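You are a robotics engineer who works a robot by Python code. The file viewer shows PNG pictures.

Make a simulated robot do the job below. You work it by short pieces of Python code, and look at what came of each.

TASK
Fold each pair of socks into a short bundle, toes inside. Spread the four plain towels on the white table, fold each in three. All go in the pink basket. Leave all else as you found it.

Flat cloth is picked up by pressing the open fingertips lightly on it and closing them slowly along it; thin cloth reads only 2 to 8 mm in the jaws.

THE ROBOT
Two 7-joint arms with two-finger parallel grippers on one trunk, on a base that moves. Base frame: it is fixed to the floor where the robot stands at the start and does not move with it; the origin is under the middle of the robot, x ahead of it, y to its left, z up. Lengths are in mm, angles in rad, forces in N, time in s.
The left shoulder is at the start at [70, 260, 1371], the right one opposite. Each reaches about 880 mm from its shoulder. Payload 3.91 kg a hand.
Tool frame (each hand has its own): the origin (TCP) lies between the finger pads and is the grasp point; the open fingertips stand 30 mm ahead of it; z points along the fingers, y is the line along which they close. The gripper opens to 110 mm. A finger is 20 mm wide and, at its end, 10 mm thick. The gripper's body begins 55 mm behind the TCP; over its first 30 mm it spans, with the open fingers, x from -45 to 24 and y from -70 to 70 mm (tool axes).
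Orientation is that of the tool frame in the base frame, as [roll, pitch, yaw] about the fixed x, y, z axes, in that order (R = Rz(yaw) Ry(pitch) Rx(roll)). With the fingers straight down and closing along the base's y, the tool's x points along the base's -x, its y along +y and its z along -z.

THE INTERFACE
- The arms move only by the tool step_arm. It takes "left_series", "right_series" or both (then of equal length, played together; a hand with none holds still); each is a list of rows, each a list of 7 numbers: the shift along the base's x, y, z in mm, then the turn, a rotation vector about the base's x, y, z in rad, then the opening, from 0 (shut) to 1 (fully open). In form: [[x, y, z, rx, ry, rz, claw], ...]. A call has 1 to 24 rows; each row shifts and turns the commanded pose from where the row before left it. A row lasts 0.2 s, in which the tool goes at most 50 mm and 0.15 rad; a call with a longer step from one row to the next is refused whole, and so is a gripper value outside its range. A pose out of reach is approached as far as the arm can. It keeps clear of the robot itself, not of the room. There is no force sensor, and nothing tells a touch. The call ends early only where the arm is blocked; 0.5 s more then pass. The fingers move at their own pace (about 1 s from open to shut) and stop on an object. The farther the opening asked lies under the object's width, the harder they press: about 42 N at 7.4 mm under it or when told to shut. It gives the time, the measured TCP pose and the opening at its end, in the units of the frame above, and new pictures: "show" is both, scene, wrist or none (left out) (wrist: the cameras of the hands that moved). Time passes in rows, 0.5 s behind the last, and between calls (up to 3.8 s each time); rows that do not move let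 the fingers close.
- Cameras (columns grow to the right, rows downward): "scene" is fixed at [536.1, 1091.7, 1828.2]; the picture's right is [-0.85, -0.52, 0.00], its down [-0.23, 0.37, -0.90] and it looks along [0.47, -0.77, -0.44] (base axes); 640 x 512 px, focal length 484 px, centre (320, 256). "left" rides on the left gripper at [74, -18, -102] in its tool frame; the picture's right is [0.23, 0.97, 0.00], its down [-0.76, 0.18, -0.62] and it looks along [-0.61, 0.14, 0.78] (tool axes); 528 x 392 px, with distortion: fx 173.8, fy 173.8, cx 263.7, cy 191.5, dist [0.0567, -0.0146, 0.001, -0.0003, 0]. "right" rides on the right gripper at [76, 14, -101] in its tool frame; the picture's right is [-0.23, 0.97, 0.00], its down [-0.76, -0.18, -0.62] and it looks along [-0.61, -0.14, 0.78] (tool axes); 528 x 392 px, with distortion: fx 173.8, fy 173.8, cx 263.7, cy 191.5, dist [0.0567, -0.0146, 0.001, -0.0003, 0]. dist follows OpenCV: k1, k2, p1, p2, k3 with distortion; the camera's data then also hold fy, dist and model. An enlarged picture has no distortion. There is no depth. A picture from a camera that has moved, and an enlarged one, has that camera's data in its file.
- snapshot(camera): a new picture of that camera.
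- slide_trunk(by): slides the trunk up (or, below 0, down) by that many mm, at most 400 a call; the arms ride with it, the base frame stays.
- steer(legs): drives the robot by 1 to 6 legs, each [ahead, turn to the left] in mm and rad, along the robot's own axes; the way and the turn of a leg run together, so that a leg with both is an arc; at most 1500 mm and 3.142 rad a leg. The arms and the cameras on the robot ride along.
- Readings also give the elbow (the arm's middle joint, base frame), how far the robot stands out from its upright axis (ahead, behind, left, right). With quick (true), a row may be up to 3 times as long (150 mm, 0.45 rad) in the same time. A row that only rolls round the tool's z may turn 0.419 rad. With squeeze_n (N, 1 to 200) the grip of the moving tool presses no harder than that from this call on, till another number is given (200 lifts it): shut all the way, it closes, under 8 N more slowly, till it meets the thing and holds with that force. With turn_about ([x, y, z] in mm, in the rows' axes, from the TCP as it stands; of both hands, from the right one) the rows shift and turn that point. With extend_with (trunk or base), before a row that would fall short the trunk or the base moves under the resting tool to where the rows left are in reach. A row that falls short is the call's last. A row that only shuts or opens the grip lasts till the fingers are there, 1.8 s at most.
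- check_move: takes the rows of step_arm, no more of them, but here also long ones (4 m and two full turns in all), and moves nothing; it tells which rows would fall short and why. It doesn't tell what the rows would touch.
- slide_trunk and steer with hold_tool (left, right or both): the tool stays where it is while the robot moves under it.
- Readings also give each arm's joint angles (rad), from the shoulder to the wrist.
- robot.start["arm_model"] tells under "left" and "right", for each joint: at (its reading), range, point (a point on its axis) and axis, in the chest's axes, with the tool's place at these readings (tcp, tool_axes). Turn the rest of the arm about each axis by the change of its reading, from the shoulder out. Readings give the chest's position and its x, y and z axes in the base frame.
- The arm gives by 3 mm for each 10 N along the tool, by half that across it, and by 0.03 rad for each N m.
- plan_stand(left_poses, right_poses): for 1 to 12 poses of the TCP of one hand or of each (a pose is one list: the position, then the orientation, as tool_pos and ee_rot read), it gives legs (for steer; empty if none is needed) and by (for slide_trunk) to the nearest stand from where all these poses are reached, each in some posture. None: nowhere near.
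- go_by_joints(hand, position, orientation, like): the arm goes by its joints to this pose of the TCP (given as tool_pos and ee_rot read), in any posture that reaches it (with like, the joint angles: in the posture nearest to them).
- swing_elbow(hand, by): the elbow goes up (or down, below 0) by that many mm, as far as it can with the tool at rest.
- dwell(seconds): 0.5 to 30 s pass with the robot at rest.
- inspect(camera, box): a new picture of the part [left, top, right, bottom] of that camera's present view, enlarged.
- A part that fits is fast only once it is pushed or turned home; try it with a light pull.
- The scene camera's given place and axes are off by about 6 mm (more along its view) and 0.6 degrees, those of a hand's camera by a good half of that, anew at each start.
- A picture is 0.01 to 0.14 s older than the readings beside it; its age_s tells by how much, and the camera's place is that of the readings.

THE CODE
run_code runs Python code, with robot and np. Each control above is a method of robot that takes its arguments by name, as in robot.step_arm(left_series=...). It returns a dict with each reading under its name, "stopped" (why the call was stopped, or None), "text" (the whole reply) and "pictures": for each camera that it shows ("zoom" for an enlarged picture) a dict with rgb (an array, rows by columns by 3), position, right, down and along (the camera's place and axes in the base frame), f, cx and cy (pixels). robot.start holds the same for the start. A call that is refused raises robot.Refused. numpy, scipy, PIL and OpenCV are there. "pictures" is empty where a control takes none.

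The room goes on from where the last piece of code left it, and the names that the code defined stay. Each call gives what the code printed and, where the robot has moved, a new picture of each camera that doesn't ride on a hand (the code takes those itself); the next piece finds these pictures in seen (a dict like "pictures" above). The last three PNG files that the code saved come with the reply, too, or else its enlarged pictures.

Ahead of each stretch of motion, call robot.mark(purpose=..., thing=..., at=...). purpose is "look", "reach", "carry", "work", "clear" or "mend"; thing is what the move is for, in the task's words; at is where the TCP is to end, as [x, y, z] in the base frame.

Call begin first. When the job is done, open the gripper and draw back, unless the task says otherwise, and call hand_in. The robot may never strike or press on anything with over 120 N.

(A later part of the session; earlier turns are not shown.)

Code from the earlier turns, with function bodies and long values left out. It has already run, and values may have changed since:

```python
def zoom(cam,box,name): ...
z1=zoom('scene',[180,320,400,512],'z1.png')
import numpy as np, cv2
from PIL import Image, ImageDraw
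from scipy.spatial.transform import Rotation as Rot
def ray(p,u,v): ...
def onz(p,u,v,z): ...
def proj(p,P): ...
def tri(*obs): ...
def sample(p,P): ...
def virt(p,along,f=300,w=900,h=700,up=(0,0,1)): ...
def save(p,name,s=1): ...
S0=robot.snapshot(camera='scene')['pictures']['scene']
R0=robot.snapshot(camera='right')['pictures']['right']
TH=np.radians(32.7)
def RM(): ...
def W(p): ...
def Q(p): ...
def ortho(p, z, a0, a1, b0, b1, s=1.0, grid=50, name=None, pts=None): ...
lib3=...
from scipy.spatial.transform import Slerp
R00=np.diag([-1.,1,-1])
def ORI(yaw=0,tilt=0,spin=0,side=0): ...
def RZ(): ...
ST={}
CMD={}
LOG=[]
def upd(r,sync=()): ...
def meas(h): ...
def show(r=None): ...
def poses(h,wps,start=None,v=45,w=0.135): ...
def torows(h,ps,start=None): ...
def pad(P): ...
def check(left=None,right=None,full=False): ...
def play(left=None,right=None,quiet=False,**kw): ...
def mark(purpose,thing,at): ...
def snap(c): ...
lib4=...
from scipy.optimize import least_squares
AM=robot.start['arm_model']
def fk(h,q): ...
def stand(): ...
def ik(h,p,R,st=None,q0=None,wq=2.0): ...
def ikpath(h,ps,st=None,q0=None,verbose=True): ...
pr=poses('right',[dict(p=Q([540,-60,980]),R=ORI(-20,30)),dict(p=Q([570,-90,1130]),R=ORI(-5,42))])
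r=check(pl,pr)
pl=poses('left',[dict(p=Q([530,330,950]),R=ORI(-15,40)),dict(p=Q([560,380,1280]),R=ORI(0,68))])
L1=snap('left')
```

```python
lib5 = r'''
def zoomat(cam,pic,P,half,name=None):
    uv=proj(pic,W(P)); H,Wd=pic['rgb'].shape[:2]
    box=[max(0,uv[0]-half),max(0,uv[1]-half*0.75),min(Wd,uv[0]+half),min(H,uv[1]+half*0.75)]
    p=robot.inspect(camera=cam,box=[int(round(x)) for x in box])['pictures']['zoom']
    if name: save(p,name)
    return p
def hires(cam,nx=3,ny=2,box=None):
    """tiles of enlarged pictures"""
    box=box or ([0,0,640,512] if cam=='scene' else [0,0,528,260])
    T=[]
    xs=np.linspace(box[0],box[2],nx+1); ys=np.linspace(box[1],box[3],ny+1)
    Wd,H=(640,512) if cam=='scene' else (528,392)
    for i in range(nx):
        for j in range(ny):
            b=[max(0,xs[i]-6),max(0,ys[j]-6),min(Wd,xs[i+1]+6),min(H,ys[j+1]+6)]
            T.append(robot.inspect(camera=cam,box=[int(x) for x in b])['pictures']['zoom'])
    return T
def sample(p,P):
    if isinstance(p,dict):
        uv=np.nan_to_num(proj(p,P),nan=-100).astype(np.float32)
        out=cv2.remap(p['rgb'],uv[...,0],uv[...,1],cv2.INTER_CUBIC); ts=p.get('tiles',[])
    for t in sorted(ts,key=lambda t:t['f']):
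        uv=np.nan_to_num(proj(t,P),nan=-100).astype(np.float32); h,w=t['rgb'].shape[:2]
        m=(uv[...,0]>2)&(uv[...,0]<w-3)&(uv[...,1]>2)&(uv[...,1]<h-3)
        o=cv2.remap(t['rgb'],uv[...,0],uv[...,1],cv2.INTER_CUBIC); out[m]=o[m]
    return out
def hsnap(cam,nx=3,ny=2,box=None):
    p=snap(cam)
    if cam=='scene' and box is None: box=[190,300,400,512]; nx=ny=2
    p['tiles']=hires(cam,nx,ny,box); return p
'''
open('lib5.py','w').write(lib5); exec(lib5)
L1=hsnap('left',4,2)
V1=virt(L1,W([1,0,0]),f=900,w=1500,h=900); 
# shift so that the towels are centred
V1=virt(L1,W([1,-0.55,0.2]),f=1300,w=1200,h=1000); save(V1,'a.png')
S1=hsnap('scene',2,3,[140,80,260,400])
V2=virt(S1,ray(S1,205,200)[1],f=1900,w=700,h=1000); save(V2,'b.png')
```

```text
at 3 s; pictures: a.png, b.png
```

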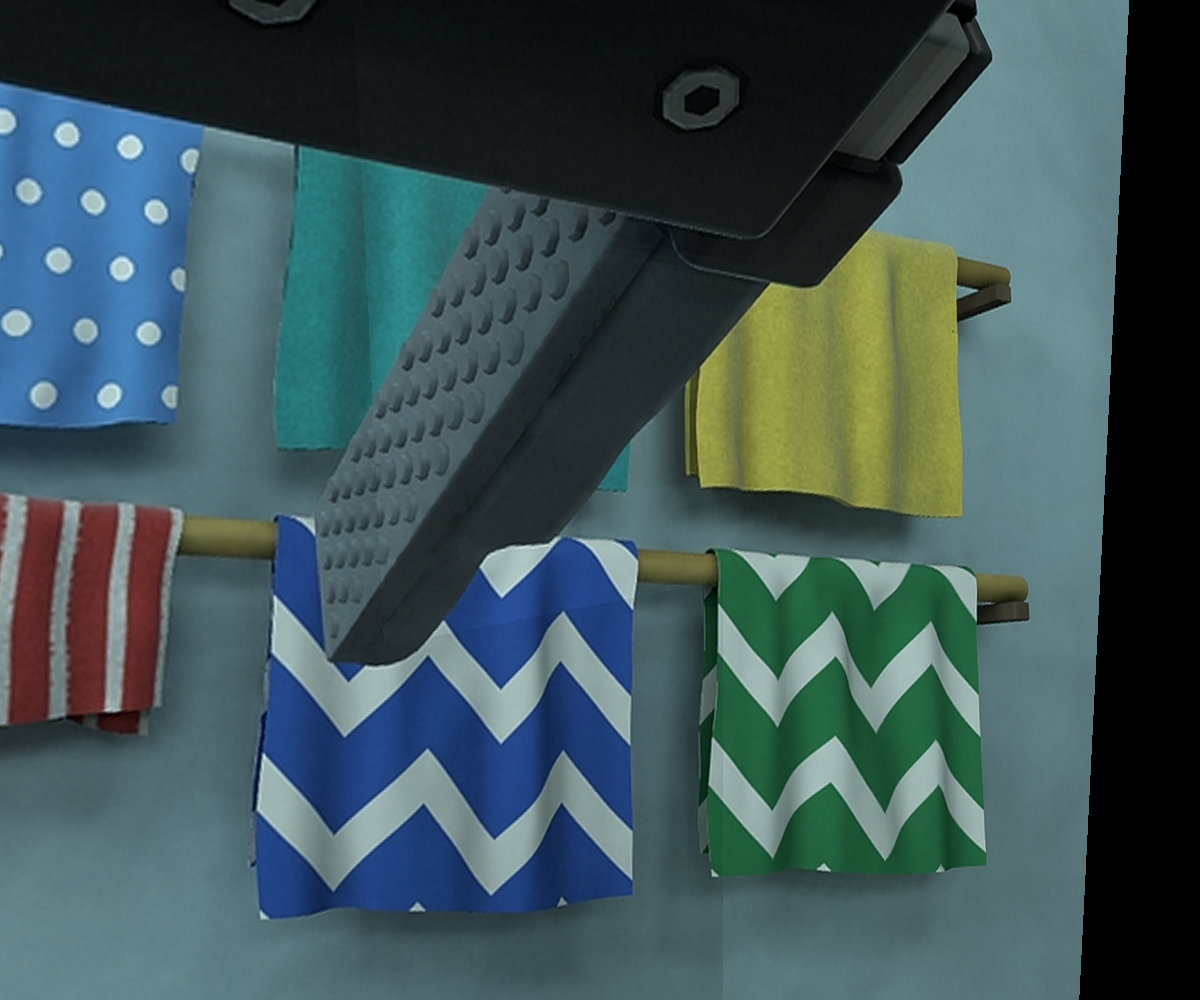

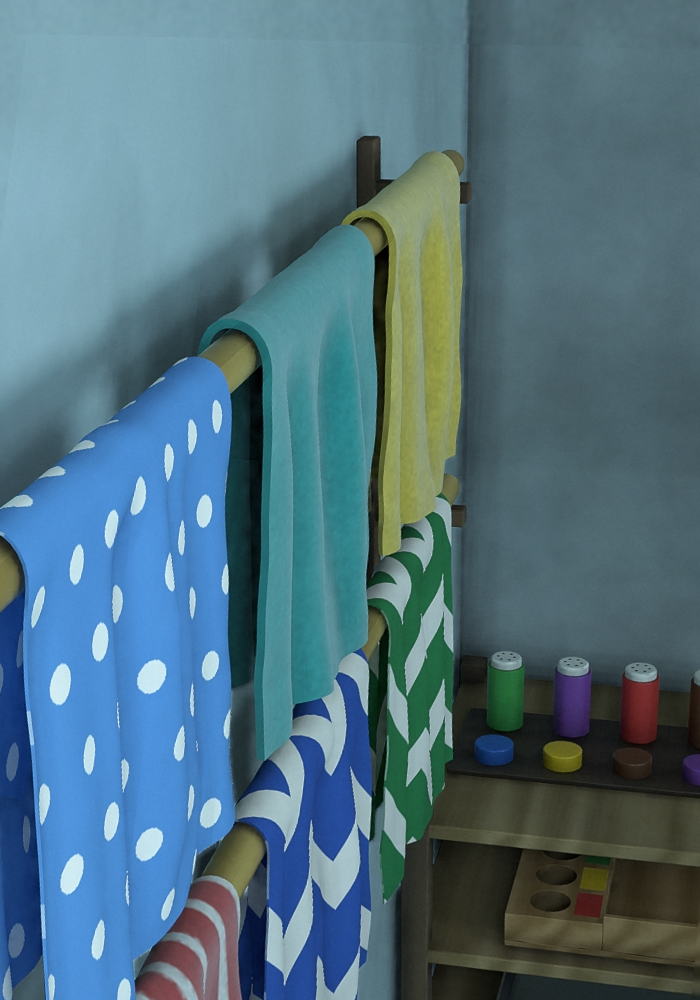

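```python
for n,a,b in [('yel BL',(701,487),(388,556)),('yel BR',(962,517),(455,457)),('teal BL',(278,449),(262,760)),('teal BR',(627,490),(366,645)),('up rail end',(1005,277),(454,160)),('low rail end',(1023,588),(449,486)),('yel topR',(952,247),(437,153)),('green BL',(712,876),(384,902)),('green topL',(712,550),(372,598)),('blue topL',(278,518),(240,820))]:
    X,e=tri((V1,*a),(V2,*b)); print(n,Q(X).round(0),e)
```

```text
yel BL [1267. -470. 1410.] [0.7, 0.7]
yel BR [1264. -699. 1406.] [0.3, 0.3]
teal BL [1271. -187. 1406.] [0.4, 0.4]
teal BR [1260. -400. 1390.] [11.6, 11.6]
up rail end [1282. -777. 1613.] [0.1, 0.1]
low rail end [1281. -776. 1358.] [0.9, 0.9]
yel topR [1284. -721. 1627.] [1.7, 1.7]
green BL [1269. -475. 1159.] [0.4, 0.4]
green topL [1282. -489. 1371.] [2.0, 2.0]
blue topL [1285. -192. 1368.] [0.6, 0.6]
at 3 s; pictures: none, as the robot has not moved
```

```python
pl=poses('left',[dict(p=[700,-10,1080],R=ORI(-5,38))])
check(pl)
mark('look','towels and pink basket',pl[-1][0])
play(left=pl)
L2=hsnap('left',4,2)
V3=virt(L2,W([1,0,-0.7]),f=600,w=1400,h=800); save(V3,'a.png')
```

```text
every row is in reach
left pos [ 700.2   -9.6 1079.6] err [ 0.2  0.4 -0.4] rerr 0.004 open 110.1 elbow [ 437.  215. 1076.] q [0.473, 0.459, -0.417, 1.909, 0.586, -1.758, 0.288]
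right pos [ 361.1 -280.8  914. ] err [0.1 0.3 0.1] rerr 0.000 open 110.1 elbow [  62. -270. 1019.] q [0.279, -0.133, -0.536, 1.641, 0.086, -1.946, 0.471]
t 4.9 base [-1. -0.] hd -32.7 chest z 1370.1 out [650.0, 280.0, 490.0, 320.0]
at 5 s; pictures: scene, a.png
```

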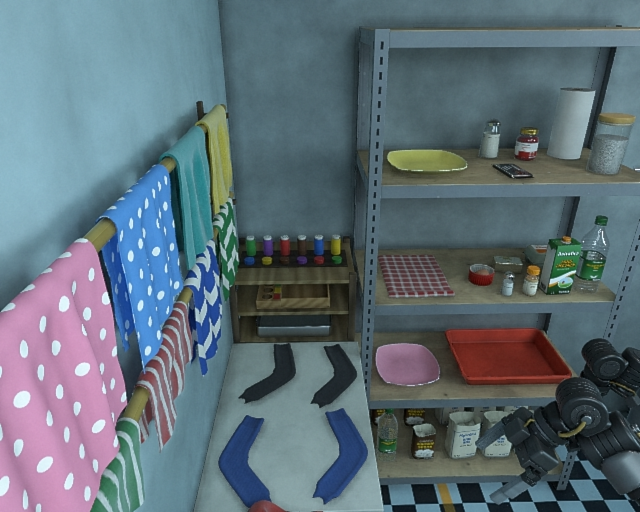

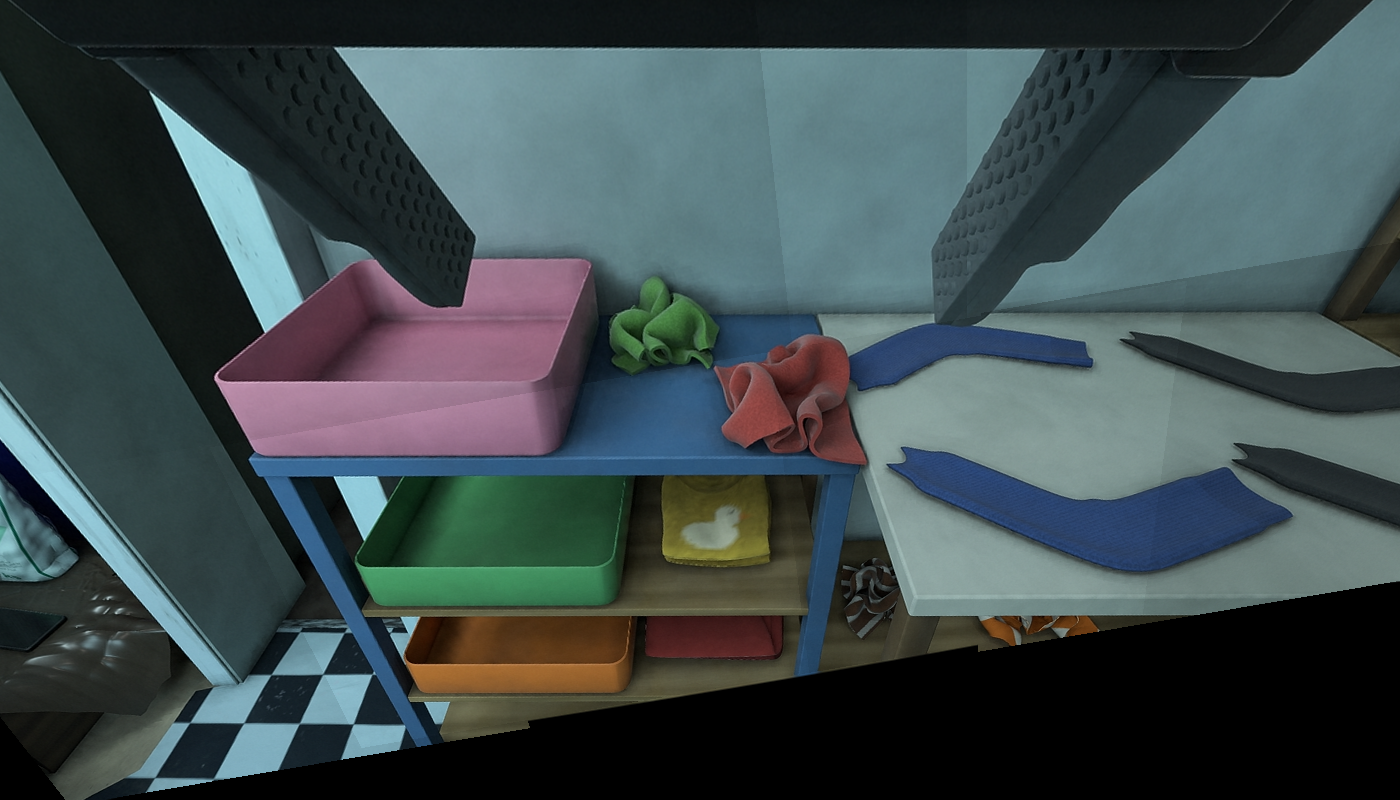

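```python
for n,a,b in [('blue near toe tip1',(888,465),(381,472)),('blue near toe tip2',(903,447),(381,472)),('blue near cuff',(1292,516),(461,236)),('blue near cuff2',(1228,467),(415,247)),('black far toe',(1121,340),(200,222)),('black near toe',(1232,460),(399,235)),('table far corner',(1320,312),(166,62))]:
    X,e=tri((V3,*a),(z1,*b)); print(n,Q(X).round(1),e)
print(Q(tri((V3,888,465),(z1,413,492))[0]).round(1))
zoomat('left',L2,[1150,20,330],30,'a.png')
save(virt(L2,W([1,-0.08,-0.55]),f=2200,w=1200,h=800),'b.png')
ortho(L2,750,820,1400,-700,480,1.1,50,'c.png')
```

```text
blue near toe tip1 [1039.7 -214.9  719. ] [10.0, 10.0]
blue near toe tip2 [1041.9 -218.7  732.1] [1.3, 1.3]
blue near cuff [ 945.2 -527.7  735.3] [0.8, 0.8]
blue near cuff2 [ 999.8 -506.3  742.3] [2.5, 2.5]
black far toe [1255.  -558.1  734.8] [1.0, 1.0]
black near toe [1018.2 -529.   736.3] [0.2, 0.2]
table far corner [1341.9 -888.1  730.1] [2.8, 2.8]
[1012.  -195.4  734.3]
at 5 s; pictures: a.png, b.png, c.png
```

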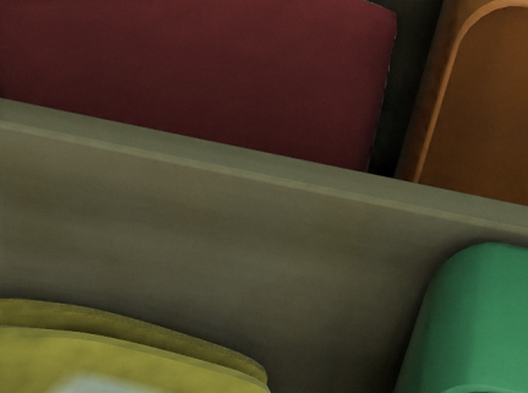

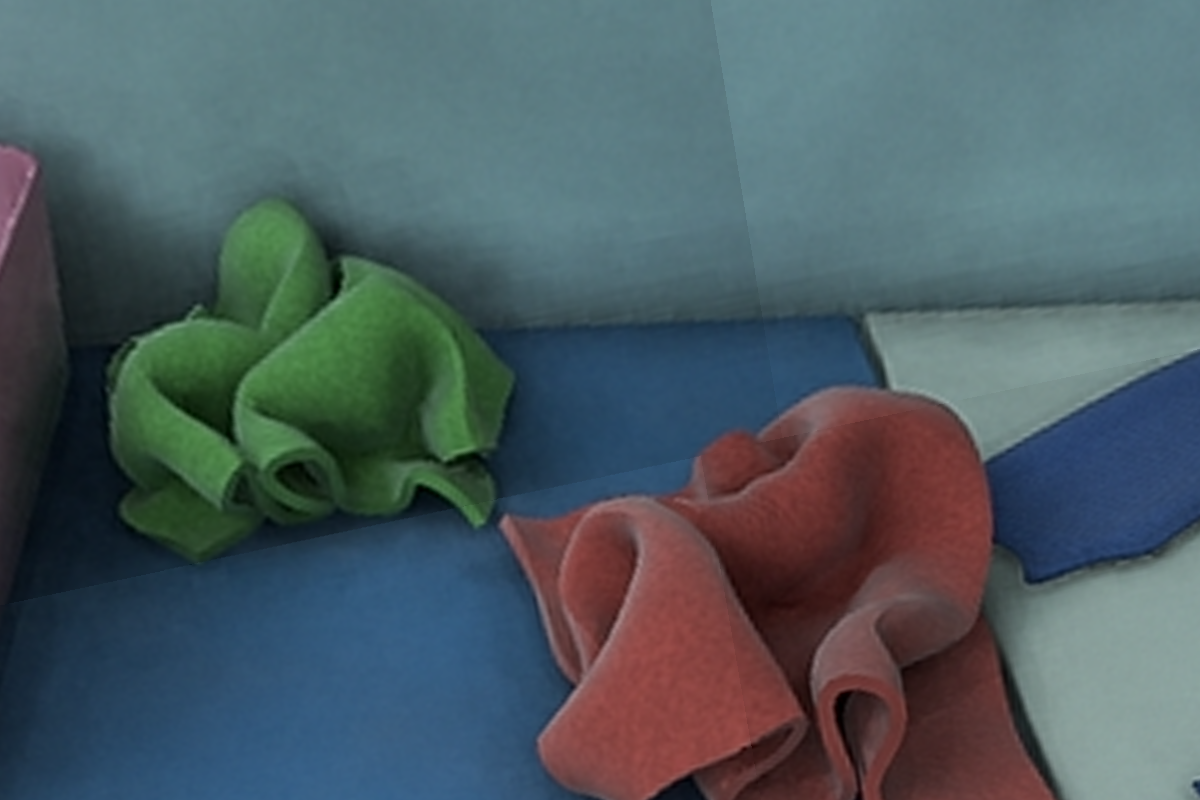

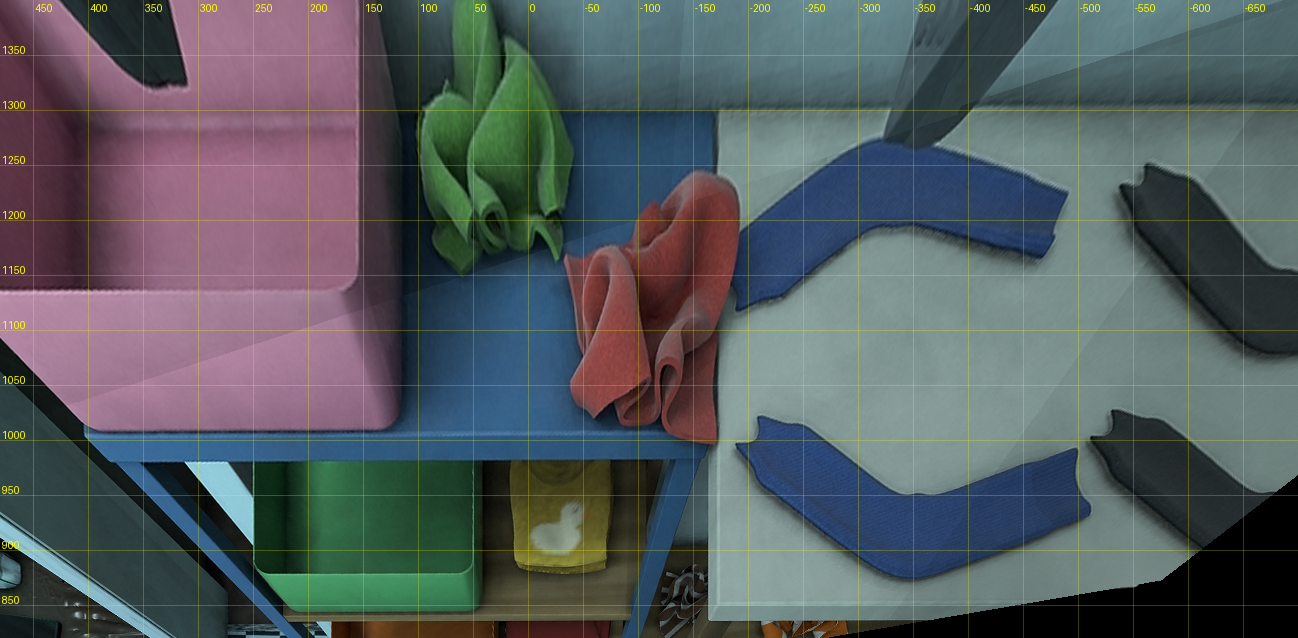

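```python
o,d=ray(V3,712,620); P=Q(o+d*900)
zz=zoomat('left',L2,P,22)
save(virt(zz,d,f=2600,w=700,h=500),'a.png')
ortho(L2,732,820,1400,-720,480,1.1,50,'b.png')
S2=hsnap('scene')
ortho(S2,732,820,1400,-920,-120,1.5,50,'c.png')
```

```text
at 5 s; pictures: a.png, b.png, c.png
```

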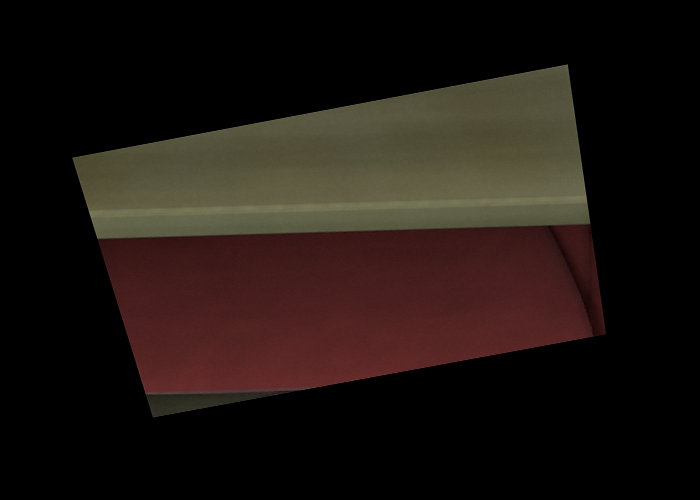

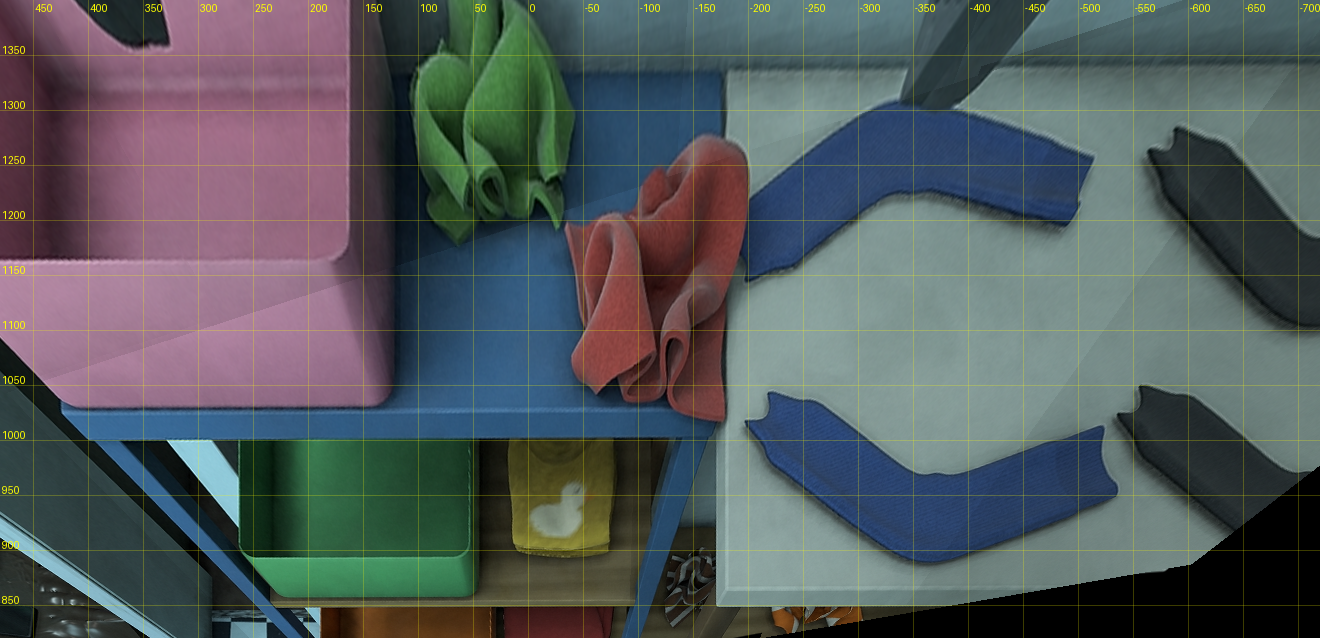

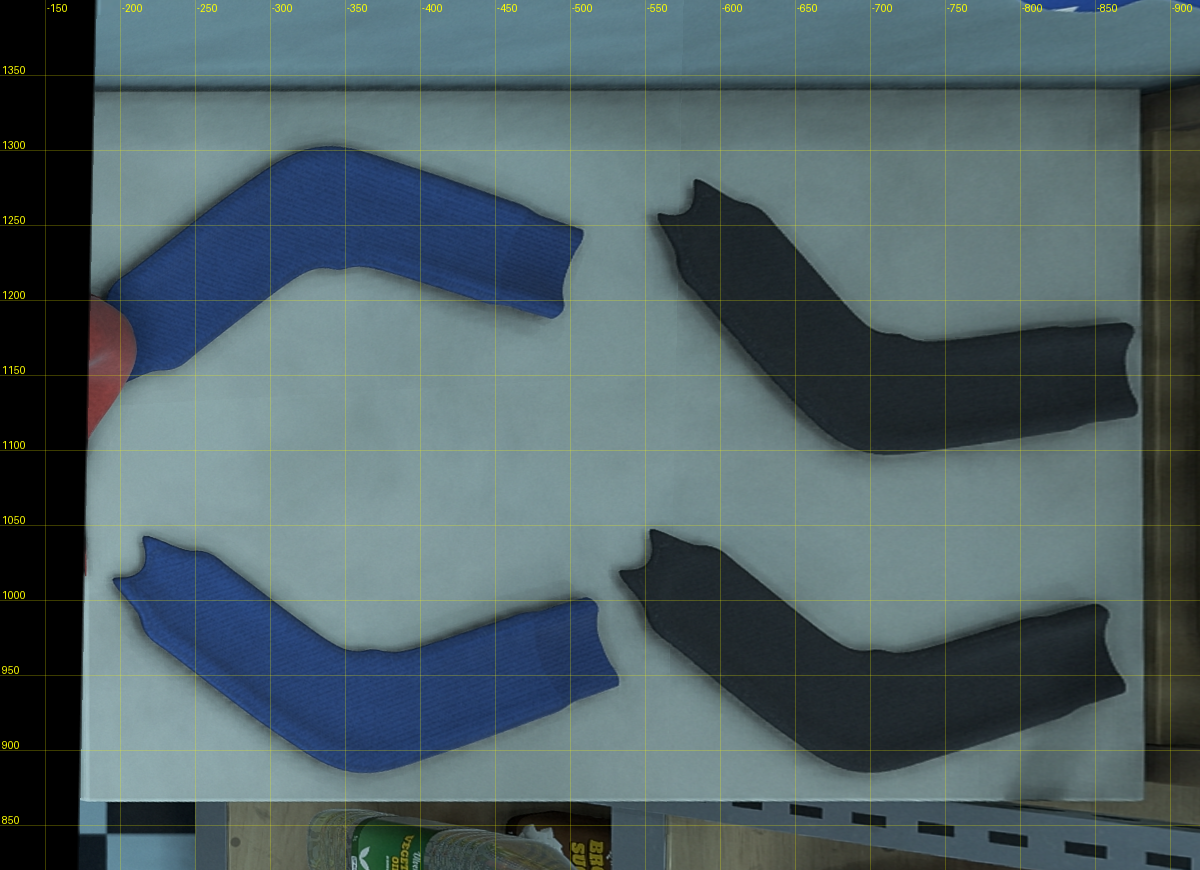

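```python
def roll(legs,s0):
    a,b,h=s0; tr=[]
    for s,t in legs:
        for i in range(40):
            h+=t/80; a+=s/40*np.cos(h); b+=s/40*np.sin(h); h+=t/80; tr.append((a,b,h))
    return np.array(tr)
s0=(stand()[0],stand()[1],np.radians(stand()[2]))
tgt=np.array([545,-335,0.])
def f(x):
    legs=[(x[0],x[1]),(x[2],-s0[2]-x[1])]; e=roll(legs,s0)[-1]
    return [e[0]-tgt[0],e[1]-tgt[1],(x[2]-290)]
x=least_squares(f,[350,-.2,300]).x; legs=[[x[0],x[1]],[x[2],-s0[2]-x[1]]]; print(legs)
tr=roll(legs,s0)
for nm,(px,py) in dict(L=(594,370),R=(455,-41),Rsh=(70,-320)).items():
    A=tr[:,0]+px*np.cos(tr[:,2])-py*np.sin(tr[:,2]); B=tr[:,1]+px*np.sin(tr[:,2])+py*np.cos(tr[:,2]); print(nm,A.max().round(),B.min().round())
# shelf post from scene + right camera
print('post foot',Q(onz(R0,265,189,0)).round(), 'post', [Q(onz(S0,u,v,z)).round() for u,v,z in[(368,390,600),(366,395,560)]])
st=(545,-335,0,1250)
for h,p,R in [('left',[1175,-245,762],ORI(0,0)),('right',[1200,-470,762],ORI(0,0)),('left',[1020,-250,762],ORI(0,0)),('right',[990,-490,762],ORI(0,0)),('right',[930,-360,762],ORI(0,0)),('left',[1180,200,800],ORI(25,20)),('right',[1150,-830,762],ORI(-20,0)),('right',[1010,-590,762],ORI(0,0))]:
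    q,e,el,wr=ik(h,p,R,st,AM['left']['at']); print(h,p,'e %.1f'%e,q.round(2),el.round())
```

```text
[[np.float64(364.4987697714355), np.float64(-0.2117186925014888)], [np.float64(290.0), np.float64(0.7824413579036346)]]
L 1139.0 -384.0
R 1000.0 -577.0
Rsh 615.0 -659.0
post foot [ 857. -785.    0.] post [array([ 835., -763.,  600.]), array([ 838., -781.,  560.])]
left [1175, -245, 762] e 0.0 [ 0.71 -0.21 -0.23  0.81  0.11 -1.55  0.2 ] [ 879. -160.  990.]
right [1200, -470, 762] e 0.1 [ 0.78 -0.16 -0.15  0.69  0.08 -1.49  0.14] [ 900. -531. 1008.]
left [1020, -250, 762] e 0.0 [ 0.26 -0.1  -0.42  1.57  0.05 -1.85  0.38] [ 740. -126.  895.]
right [990, -490, 762] e 0.0 [ 0.14 -0.04 -0.27  1.75 -0.   -1.9   0.27] [ 698. -572.  880.]
right [930, -360, 762] e 0.0 [ 0.13 -0.09 -0.65  1.74  0.02 -1.9   0.63] [ 688. -543.  881.]
left [1180, 200, 800] e 0.0 [ 0.6   0.26  0.38  1.06  0.   -1.36 -0.03] [842.  35. 967.]
right [1150, -830, 762] e 0.0 [ 0.69  0.27  0.32  0.82  0.   -1.55 -0.07] [ 867. -706.  989.]
right [1010, -590, 762] e 0.0 [ 0.16 -0.01 -0.01  1.74 -0.01 -1.9   0.02] [ 707. -593.  882.]
at 5 s; pictures: none, as the robot has not moved
```

```python
mark('reach','blue socks',[1000,-376,914])
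r=robot.steer(legs=[[float(a),float(b)] for a,b in legs]); upd(r,sync=('left','right')); show(r)
R1=hsnap('right'); L3=hsnap('left',4,2)
save(virt(L3,W([0.7,-0.2,-1]),f=600,w=1300,h=900),'a.png')
```

```text
left pos [1140.4   33.1 1079.6] err [0. 0. 0.] rerr 0.000 open 110.1 elbow [ 798.   78. 1077.] q [0.471, 0.461, -0.417, 1.909, 0.585, -1.756, 0.29]
right pos [1002.7 -378.6  914.3] err [0. 0. 0.] rerr 0.000 open 110.1 elbow [ 760. -549. 1022.] q [0.325, -0.08, -0.674, 1.628, 0.377, -1.957, 0.316]
t 10.9 base [ 544. -338.] hd 0.1 chest z 1370.6 out [650.0, 280.0, 490.0, 320.0]
at 11 s; pictures: scene, a.png
```

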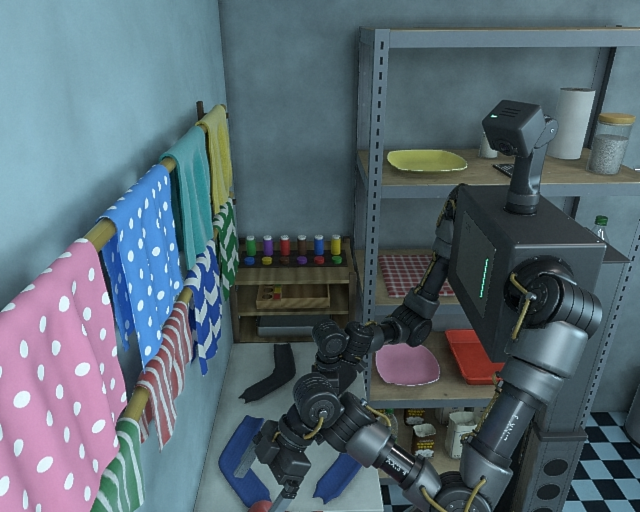

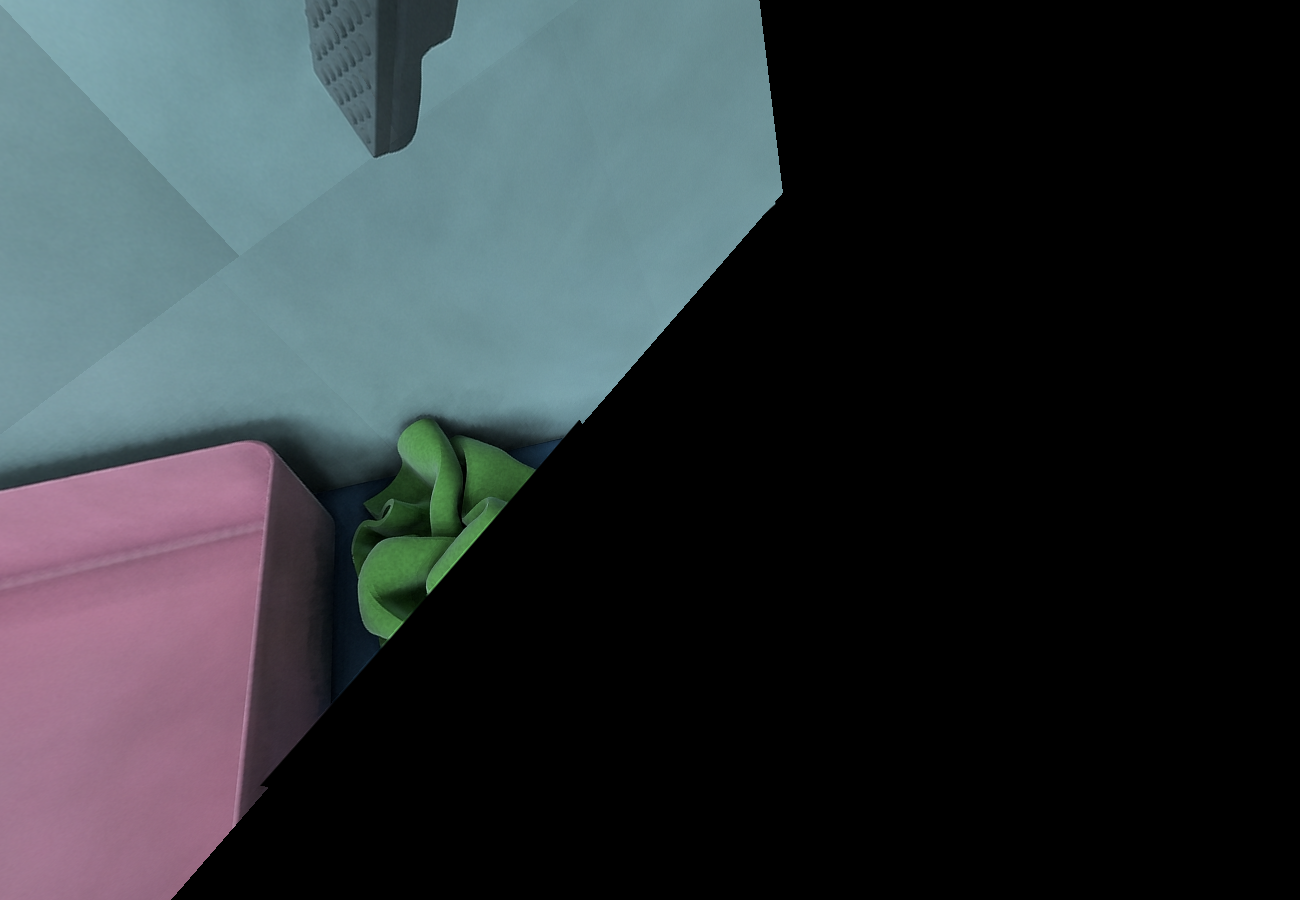

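```python
ortho(R1,734,820,1400,-920,-120,1.5,50,'a.png')
```

```text
at 11 s; pictures: a.png
```

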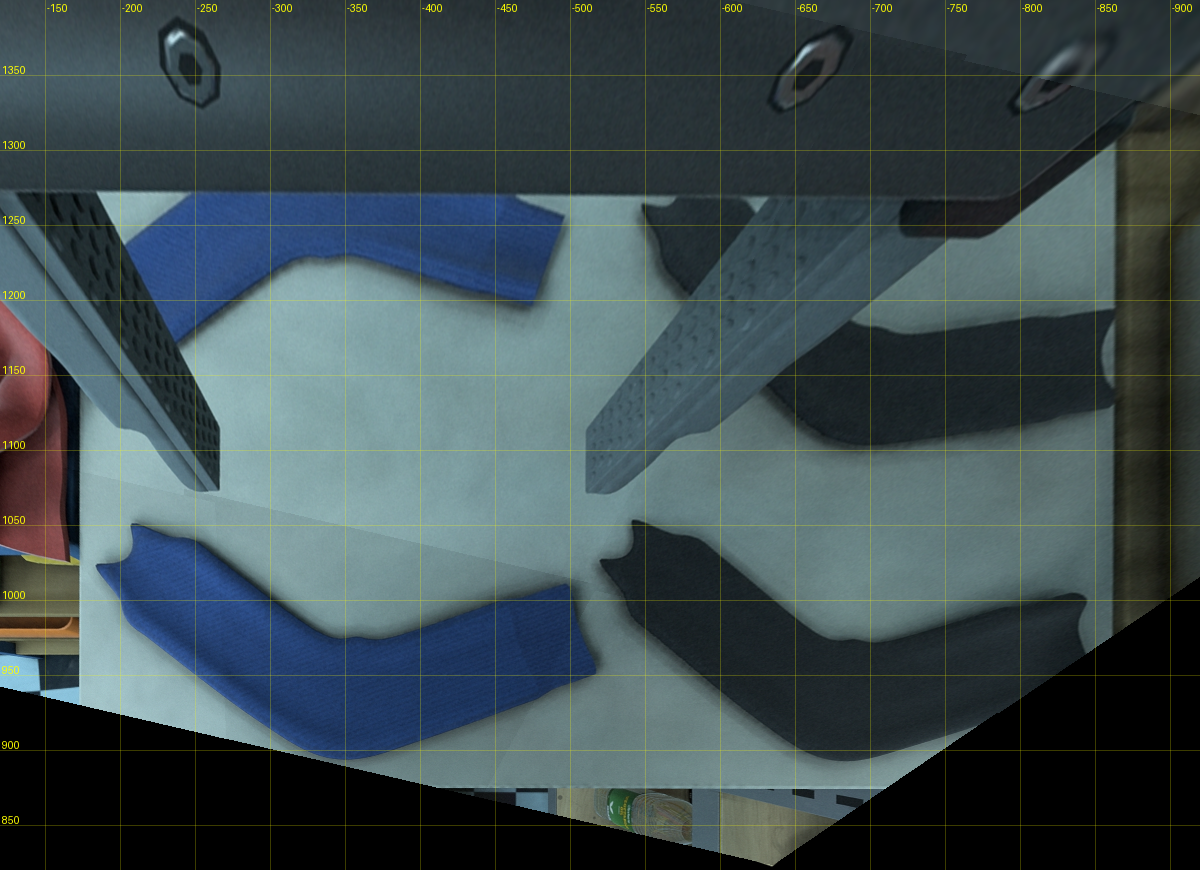

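```python
pl=poses('left',[dict(p=[1150,-120,1020],R=ORI(0,22,-25),g=0.4),dict(p=[1152,-215,950],R=ORI(0,6,-80),g=0.4)])
pr=poses('right',[dict(p=[1200,-458,950],R=ORI(0,6,85),g=0.4,n=len(pl))])
print(len(pl),len(pr))
check(pl,pr)
ikpath('left',pl[::3]+pl[-1:]);ikpath('right',pr[::3]+pr[-1:]);
```

```text
15 15
left hand would fall short: row 6, 7, 8, 9, 10, 11, 12, 13, 14, 15 (row 6: the arm would meet the robot's body; short by 23.0 mm and 0.14 rad; another posture of the arm reaches the last pose; with extend_with the robot looks for a place from which the rows are in reach)
right hand would fall short: row 1, 2, 3, 4, 5, 6, 7, 8, 9, 10, 11, 12, 13, 14, 15 (row 1: the arm would meet the robot's body; short by 7.0 mm and 0.052 rad; another posture of the arm reaches the last pose; with extend_with the robot looks for a place from which the rows are in reach)
0 [1142.   11. 1071.] e 0.0 [ 0.46  0.4  -0.38  1.9   0.56 -1.75  0.16] elb [ 798.   57. 1066.]
1 [1146.  -54. 1046.] e 0.0 [ 0.45  0.21 -0.3   1.84  0.45 -1.77 -0.2 ] elb [ 804.   -8. 1048.]
2 [1150. -120. 1020.] e 0.0 [ 0.47  0.05 -0.26  1.72  0.32 -1.81 -0.5 ] elb [ 814.  -66. 1047.]
3 [1151. -156.  994.] e 0.0 [ 0.49 -0.03 -0.22  1.6   0.19 -1.81 -0.76] elb [ 819.  -97. 1051.]
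4 [1152. -191.  968.] e 0.0 [ 0.52 -0.09 -0.22  1.45  0.05 -1.81 -0.98] elb [ 830. -120. 1060.]
5 [1152. -215.  950.] e 0.0 [ 0.56 -0.13 -0.23  1.33 -0.04 -1.8  -1.1 ] elb [ 840. -133. 1069.]
0 [1016. -384.  917.] e 0.0 [ 0.34 -0.09 -0.64  1.6   0.34 -1.95  0.22] elb [ 766. -546. 1025.]
1 [1055. -400.  924.] e 0.0 [ 0.4  -0.12 -0.52  1.52  0.21 -1.91 -0.07] elb [ 786. -539. 1036.]
2 [1095. -416.  931.] e 0.0 [ 0.46 -0.14 -0.4   1.43  0.08 -1.87 -0.35] elb [ 809. -534. 1049.]
3 [1134. -432.  938.] e 0.0 [ 0.54 -0.15 -0.29  1.31 -0.06 -1.81 -0.6 ] elb [ 834. -533. 1066.]
4 [1174. -447.  945.] e 0.0 [ 0.64 -0.15 -0.2   1.17 -0.2  -1.74 -0.84] elb [ 863. -536. 1088.]
5 [1200. -458.  950.] e 0.0 [ 0.71 -0.14 -0.15  1.05 -0.29 -1.68 -0.99] elb [ 885. -541. 1107.]
at 11 s; pictures: scene
```

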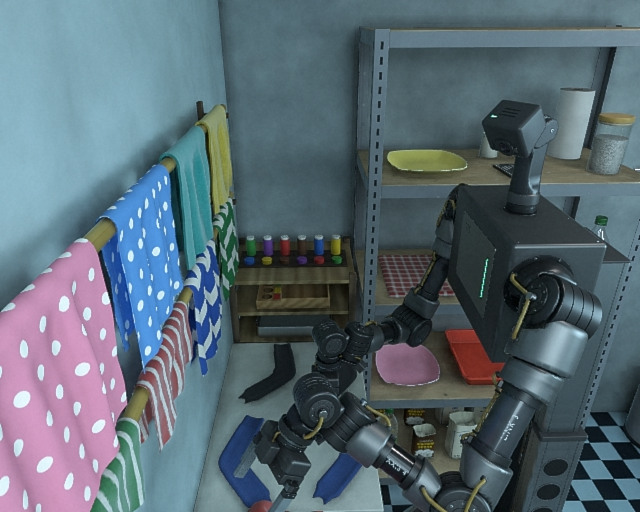

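```python
pl=poses('left',[dict(p=[1150,-100,1000],R=ORI(0,28,-45),g=0.4),dict(p=[1152,-215,950],R=ORI(0,6,-80),g=0.4)])
pr=poses('right',[dict(p=[1090,-420,915],R=ORI(0,18,5),g=0.4),dict(p=[1170,-445,930],R=ORI(0,16,50),g=0.4),dict(p=[1200,-458,950],R=ORI(0,6,85),g=0.4)])
print(len(pl),len(pr))
check(pl,pr)
ikpath('left',pl[::3]+pl[-1:]);ikpath('right',pr[::3]+pr[-1:]);
```

```text
16 14
every row is in reach
0 [1141.   20. 1072.] e 0.0 [ 0.45  0.41 -0.38  1.91  0.56 -1.73  0.17] elb [ 794.   63. 1067.]
1 [1144.  -20. 1048.] e 0.0 [ 0.4   0.26 -0.27  1.89  0.44 -1.67 -0.2 ] elb [ 785.   13. 1043.]
2 [1147.  -60. 1024.] e 0.0 [ 0.37  0.13 -0.18  1.84  0.29 -1.65 -0.53] elb [ 781.  -36. 1032.]
3 [1150. -100. 1000.] e 0.0 [ 0.38  0.02 -0.12  1.76  0.14 -1.64 -0.81] elb [ 784.  -73. 1030.]
4 [1151. -158.  975.] e 0.0 [ 0.45 -0.05 -0.17  1.58  0.04 -1.74 -0.96] elb [ 809. -103. 1045.]
5 [1152. -215.  950.] e 0.0 [ 0.56 -0.13 -0.22  1.33 -0.06 -1.8  -1.08] elb [ 840. -133. 1069.]
6 [1152. -215.  950.] e 0.0 [ 0.56 -0.13 -0.22  1.33 -0.06 -1.8  -1.08] elb [ 840. -133. 1069.]
0 [1032. -392.  915.] e 0.0 [ 0.34 -0.05 -0.66  1.62  0.36 -1.86  0.28] elb [ 766. -559. 1024.]
1 [1103. -424.  918.] e 0.0 [ 0.38 -0.03 -0.55  1.55  0.24 -1.62  0.09] elb [ 782. -571. 1030.]
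2 [1143. -437.  925.] e 0.0 [ 0.46 -0.07 -0.4   1.42  0.03 -1.6  -0.23] elb [ 809. -559. 1046.]
3 [1176. -448.  934.] e 0.0 [ 0.56 -0.1  -0.27  1.27 -0.18 -1.6  -0.53] elb [ 841. -551. 1068.]
4 [1194. -455.  946.] e 0.0 [ 0.67 -0.13 -0.15  1.11 -0.36 -1.66 -0.81] elb [ 875. -543. 1097.]
5 [1200. -458.  950.] e 0.0 [ 0.72 -0.14 -0.12  1.04 -0.41 -1.67 -0.9 ] elb [ 887. -543. 1110.]
at 11 s; pictures: scene
```

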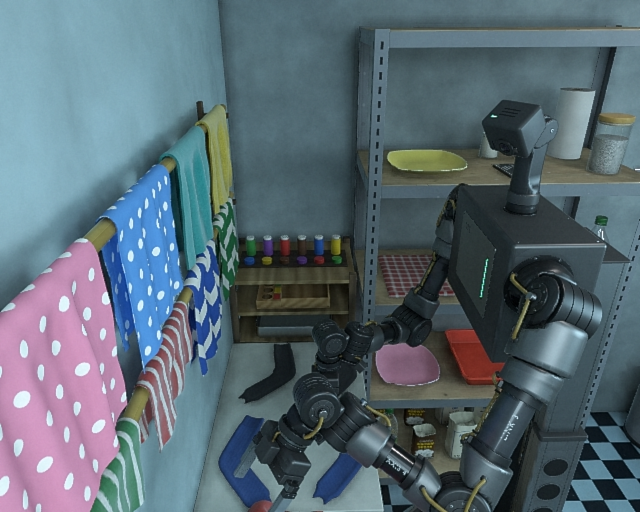

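```python
mark('reach','far blue sock',[1152,-215,820])
play(pl,pr)
L4=hsnap('left'); R4=hsnap('right')
r=robot.slide_trunk(by=-130); upd(r,sync=('left','right')); show(r)
L5=hsnap('left'); R5=hsnap('right')
ortho(L5,735,1050,1350,-480,-120,3,25,'a.png')
ortho(R5,735,1050,1350,-600,-240,3,25,'b.png')
```

```text
left pos [1152.2 -214.1  949.7] err [ 0.2  0.9 -0.3] rerr 0.002 open 43.8 elbow [ 840. -133. 1069.] q [0.559, -0.127, -0.222, 1.326, -0.068, -1.798, -1.079]
right pos [1200.5 -457.5  949.7] err [ 0.5  0.5 -0.3] rerr 0.005 open 43.5 elbow [ 888. -543. 1110.] q [0.723, -0.138, -0.115, 1.031, -0.419, -1.674, -0.894]
t 14.7 base [ 544. -338.] hd 0.1 chest z 1370.6 out [700.0, 280.0, 320.0, 320.0]
left pos [1152.  -214.5  820.4] err [0. 0. 0.] rerr 0.000 open 43.8 elbow [ 841. -132.  939.] q [0.559, -0.124, -0.244, 1.328, -0.002, -1.798, -1.124]
right pos [1200.5 -458.1  820.6] err [0. 0. 0.] rerr 0.000 open 43.5 elbow [ 888. -543.  980.] q [0.721, -0.138, -0.119, 1.037, -0.391, -1.676, -0.916]
t 16.9 base [ 544. -338.] hd 0.1 chest z 1240.7 out [700.0, 280.0, 320.0, 320.0]
at 17 s; pictures: scene, a.png, b.png
```

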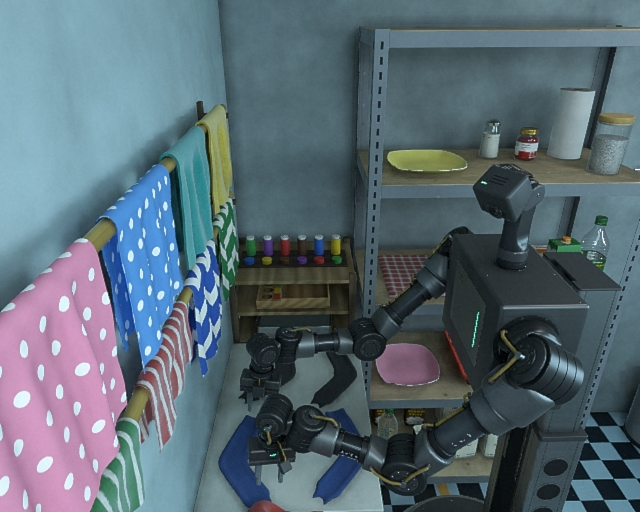

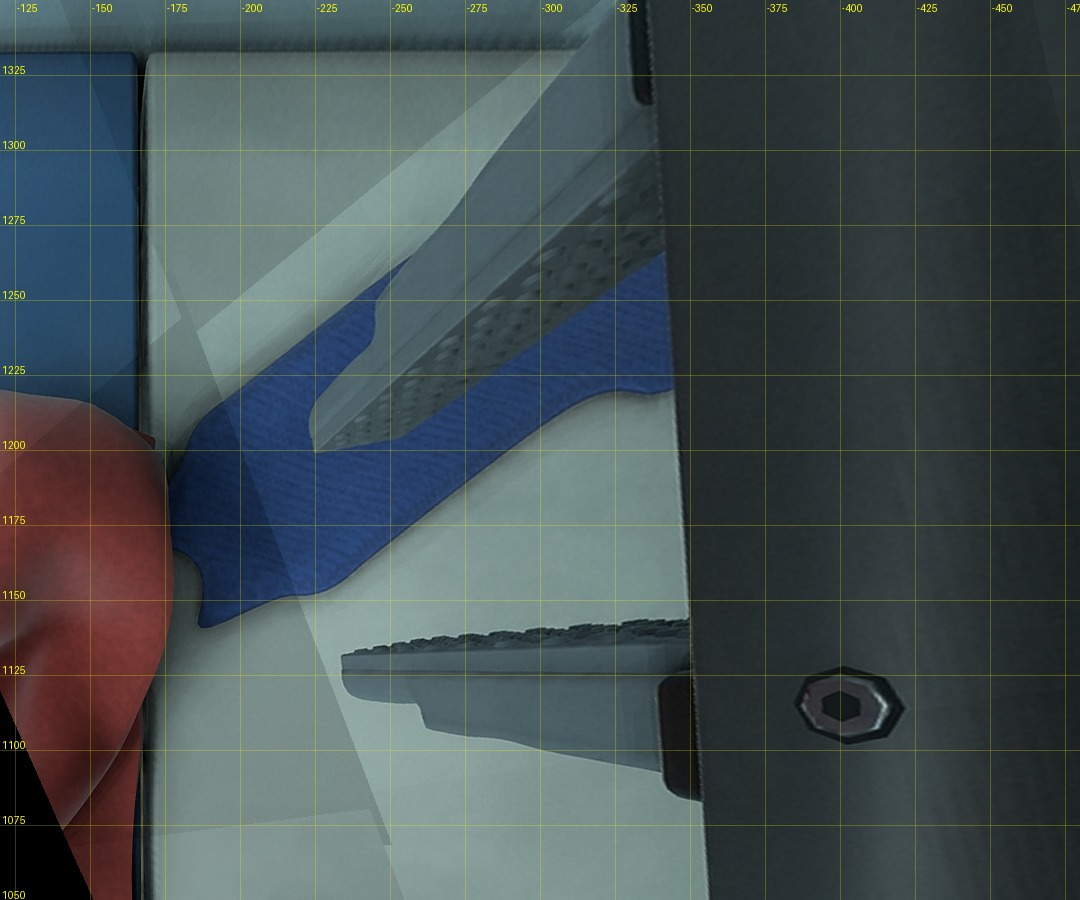

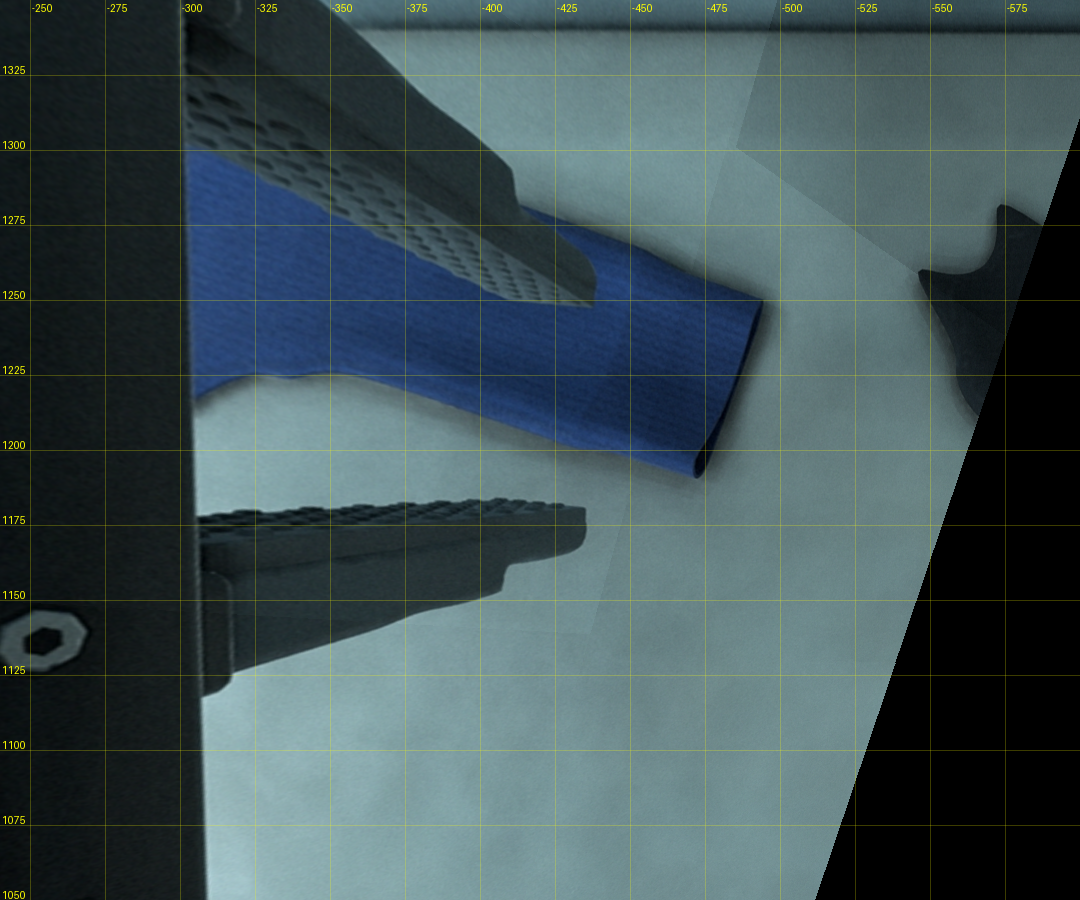

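```python
def orth_arr(p,z,a0,a1,b0,b1,s): return np.array(ortho(p,z,a0,a1,b0,b1,s,0))
def sweep(p1,p2,box,zs,s=2):
    out=[]
    for z in zs:
        A=cv2.GaussianBlur(orth_arr(p1,z,*box,s).mean(2).astype(np.float32),(0,0),1.5);B=cv2.GaussianBlur(orth_arr(p2,z,*box,s).mean(2).astype(np.float32),(0,0),1.5)
        A=A-cv2.GaussianBlur(A,(0,0),10);B=B-cv2.GaussianBlur(B,(0,0),10)
        out.append((A*B).sum()/np.sqrt((A*A).sum()*(B*B).sum()))
    i=int(np.argmax(out)); return zs[i],round(float(out[i]),2)
zs=np.arange(715,756,1.)
print('L4/L5 far corner',sweep(L4,L5,(1290,1345,-220,-150),zs))
print('R4/R5 black toe',sweep(R4,R5,(1240,1295,-575,-535),zs))
print('R4/R5 far edge',sweep(R4,R5,(1315,1350,-560,-480),zs))
print('R4/R1 near black toe',sweep(R4,R1,(1000,1065,-560,-510),zs))
print('R4/R1 near edge',sweep(R4,R1,(865,885,-520,-440),zs))
a=ortho(L4,732,850,1350,-600,-120,1.4,50); b=ortho(R4,732,850,1350,-650,-170,1.4,50)
Image.fromarray(np.hstack([a,b])).save('a.png')
```

```text
L4/L5 far corner (np.float64(733.0), 0.97)
R4/R5 black toe (np.float64(735.0), 0.98)
R4/R5 far edge (np.float64(732.0), 0.93)
R4/R1 near black toe (np.float64(740.0), 0.13)
code20:8: RuntimeWarning: invalid value encountered in scalar divide
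  out.append((A*B).sum()/np.sqrt((A*A).sum()*(B*B).sum()))
R4/R1 near edge (np.float64(722.0), nan)
at 17 s; pictures: a.png
```

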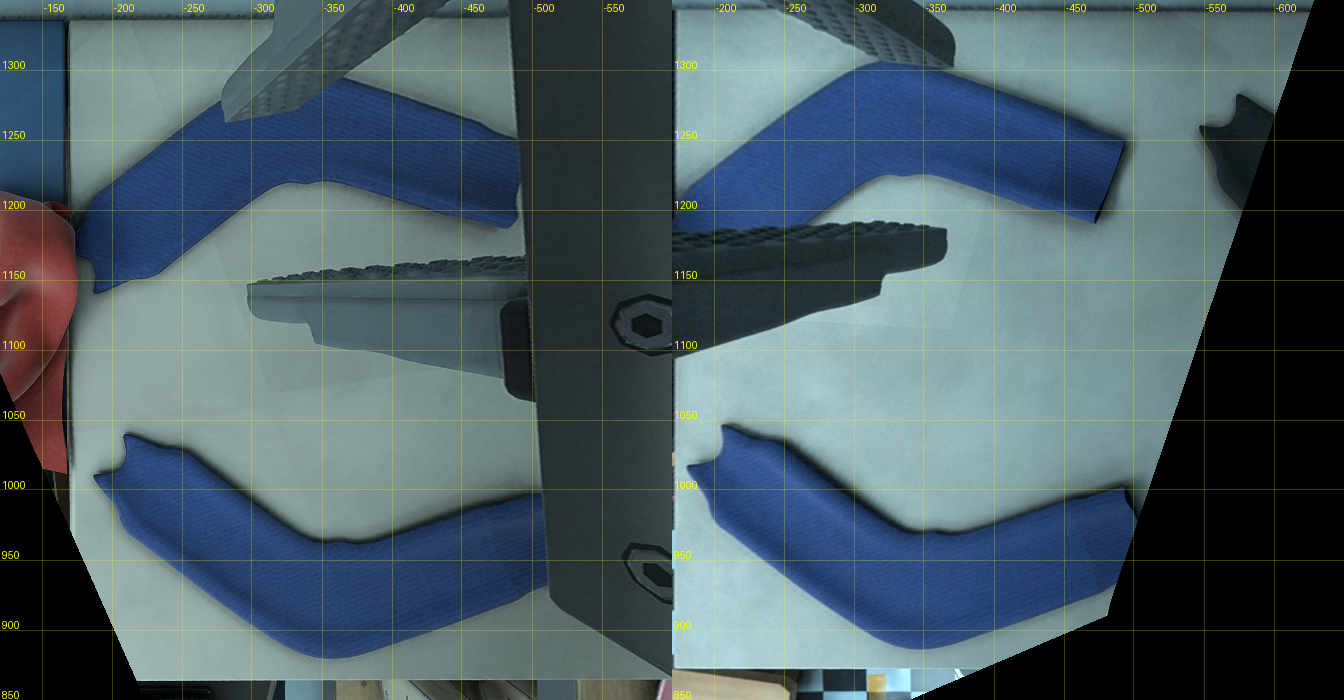

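```python
ZT=732.5
def tip(p,R): 
    """TCP position for fingertip centre p"""
    return np.array(p,float)-R.apply([0,0,30])
Rl=ORI(0,2,-85); Rr=ORI(0,2,85)
pl=poses('left',[dict(p=tip([1166,-212,ZT+14],Rl),R=Rl),dict(p=tip([1166,-212,ZT+0.5],Rl),n=2)])
pr=poses('right',[dict(p=tip([1211,-456,ZT+14],Rr),R=Rr),dict(p=tip([1211,-456,ZT+0.5],Rr),n=2)])
check(pl,pr)
mark('reach','far blue sock',pl[-1][0])
play(pl,pr)
def near(h,name=None,f=520,w=700,hh=520,aim=(0,0,30),pic=None):
    p=pic or hsnap(h,1,1,[150,60,380,240])
    P,R=meas(h); t=W(P+R.apply(aim))
    v=virt(p,t-p['position'],f=f,w=w,h=hh,up=W(R.apply([0,0,-1])))
    if name: save(v,name)
    return v
def both(name='a.png',**k):
    a=near('left',**k);b=near('right',**k); save(np.hstack([a['rgb'],b['rgb']]),name); return a,b
both(f=700);
```

```text
every row is in reach
left pos [1165.2 -212.1  762.4] err [ 0.2 -0.1 -0.6] rerr 0.004 open 43.8 elbow [ 857. -134.  953.] q [0.616, -0.136, -0.202, 1.042, -0.049, -1.637, -1.19]
right pos [1210.2 -455.7  762.6] err [ 0.2  0.3 -0.4] rerr 0.006 open 43.5 elbow [ 913. -543. 1009.] q [0.826, -0.129, -0.188, 0.66, -0.323, -1.452, -0.939]
t 18.1 base [ 544. -338.] hd 0.1 chest z 1240.7 out [720.0, 280.0, 320.0, 320.0]
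at 18 s; pictures: scene, a.png
```

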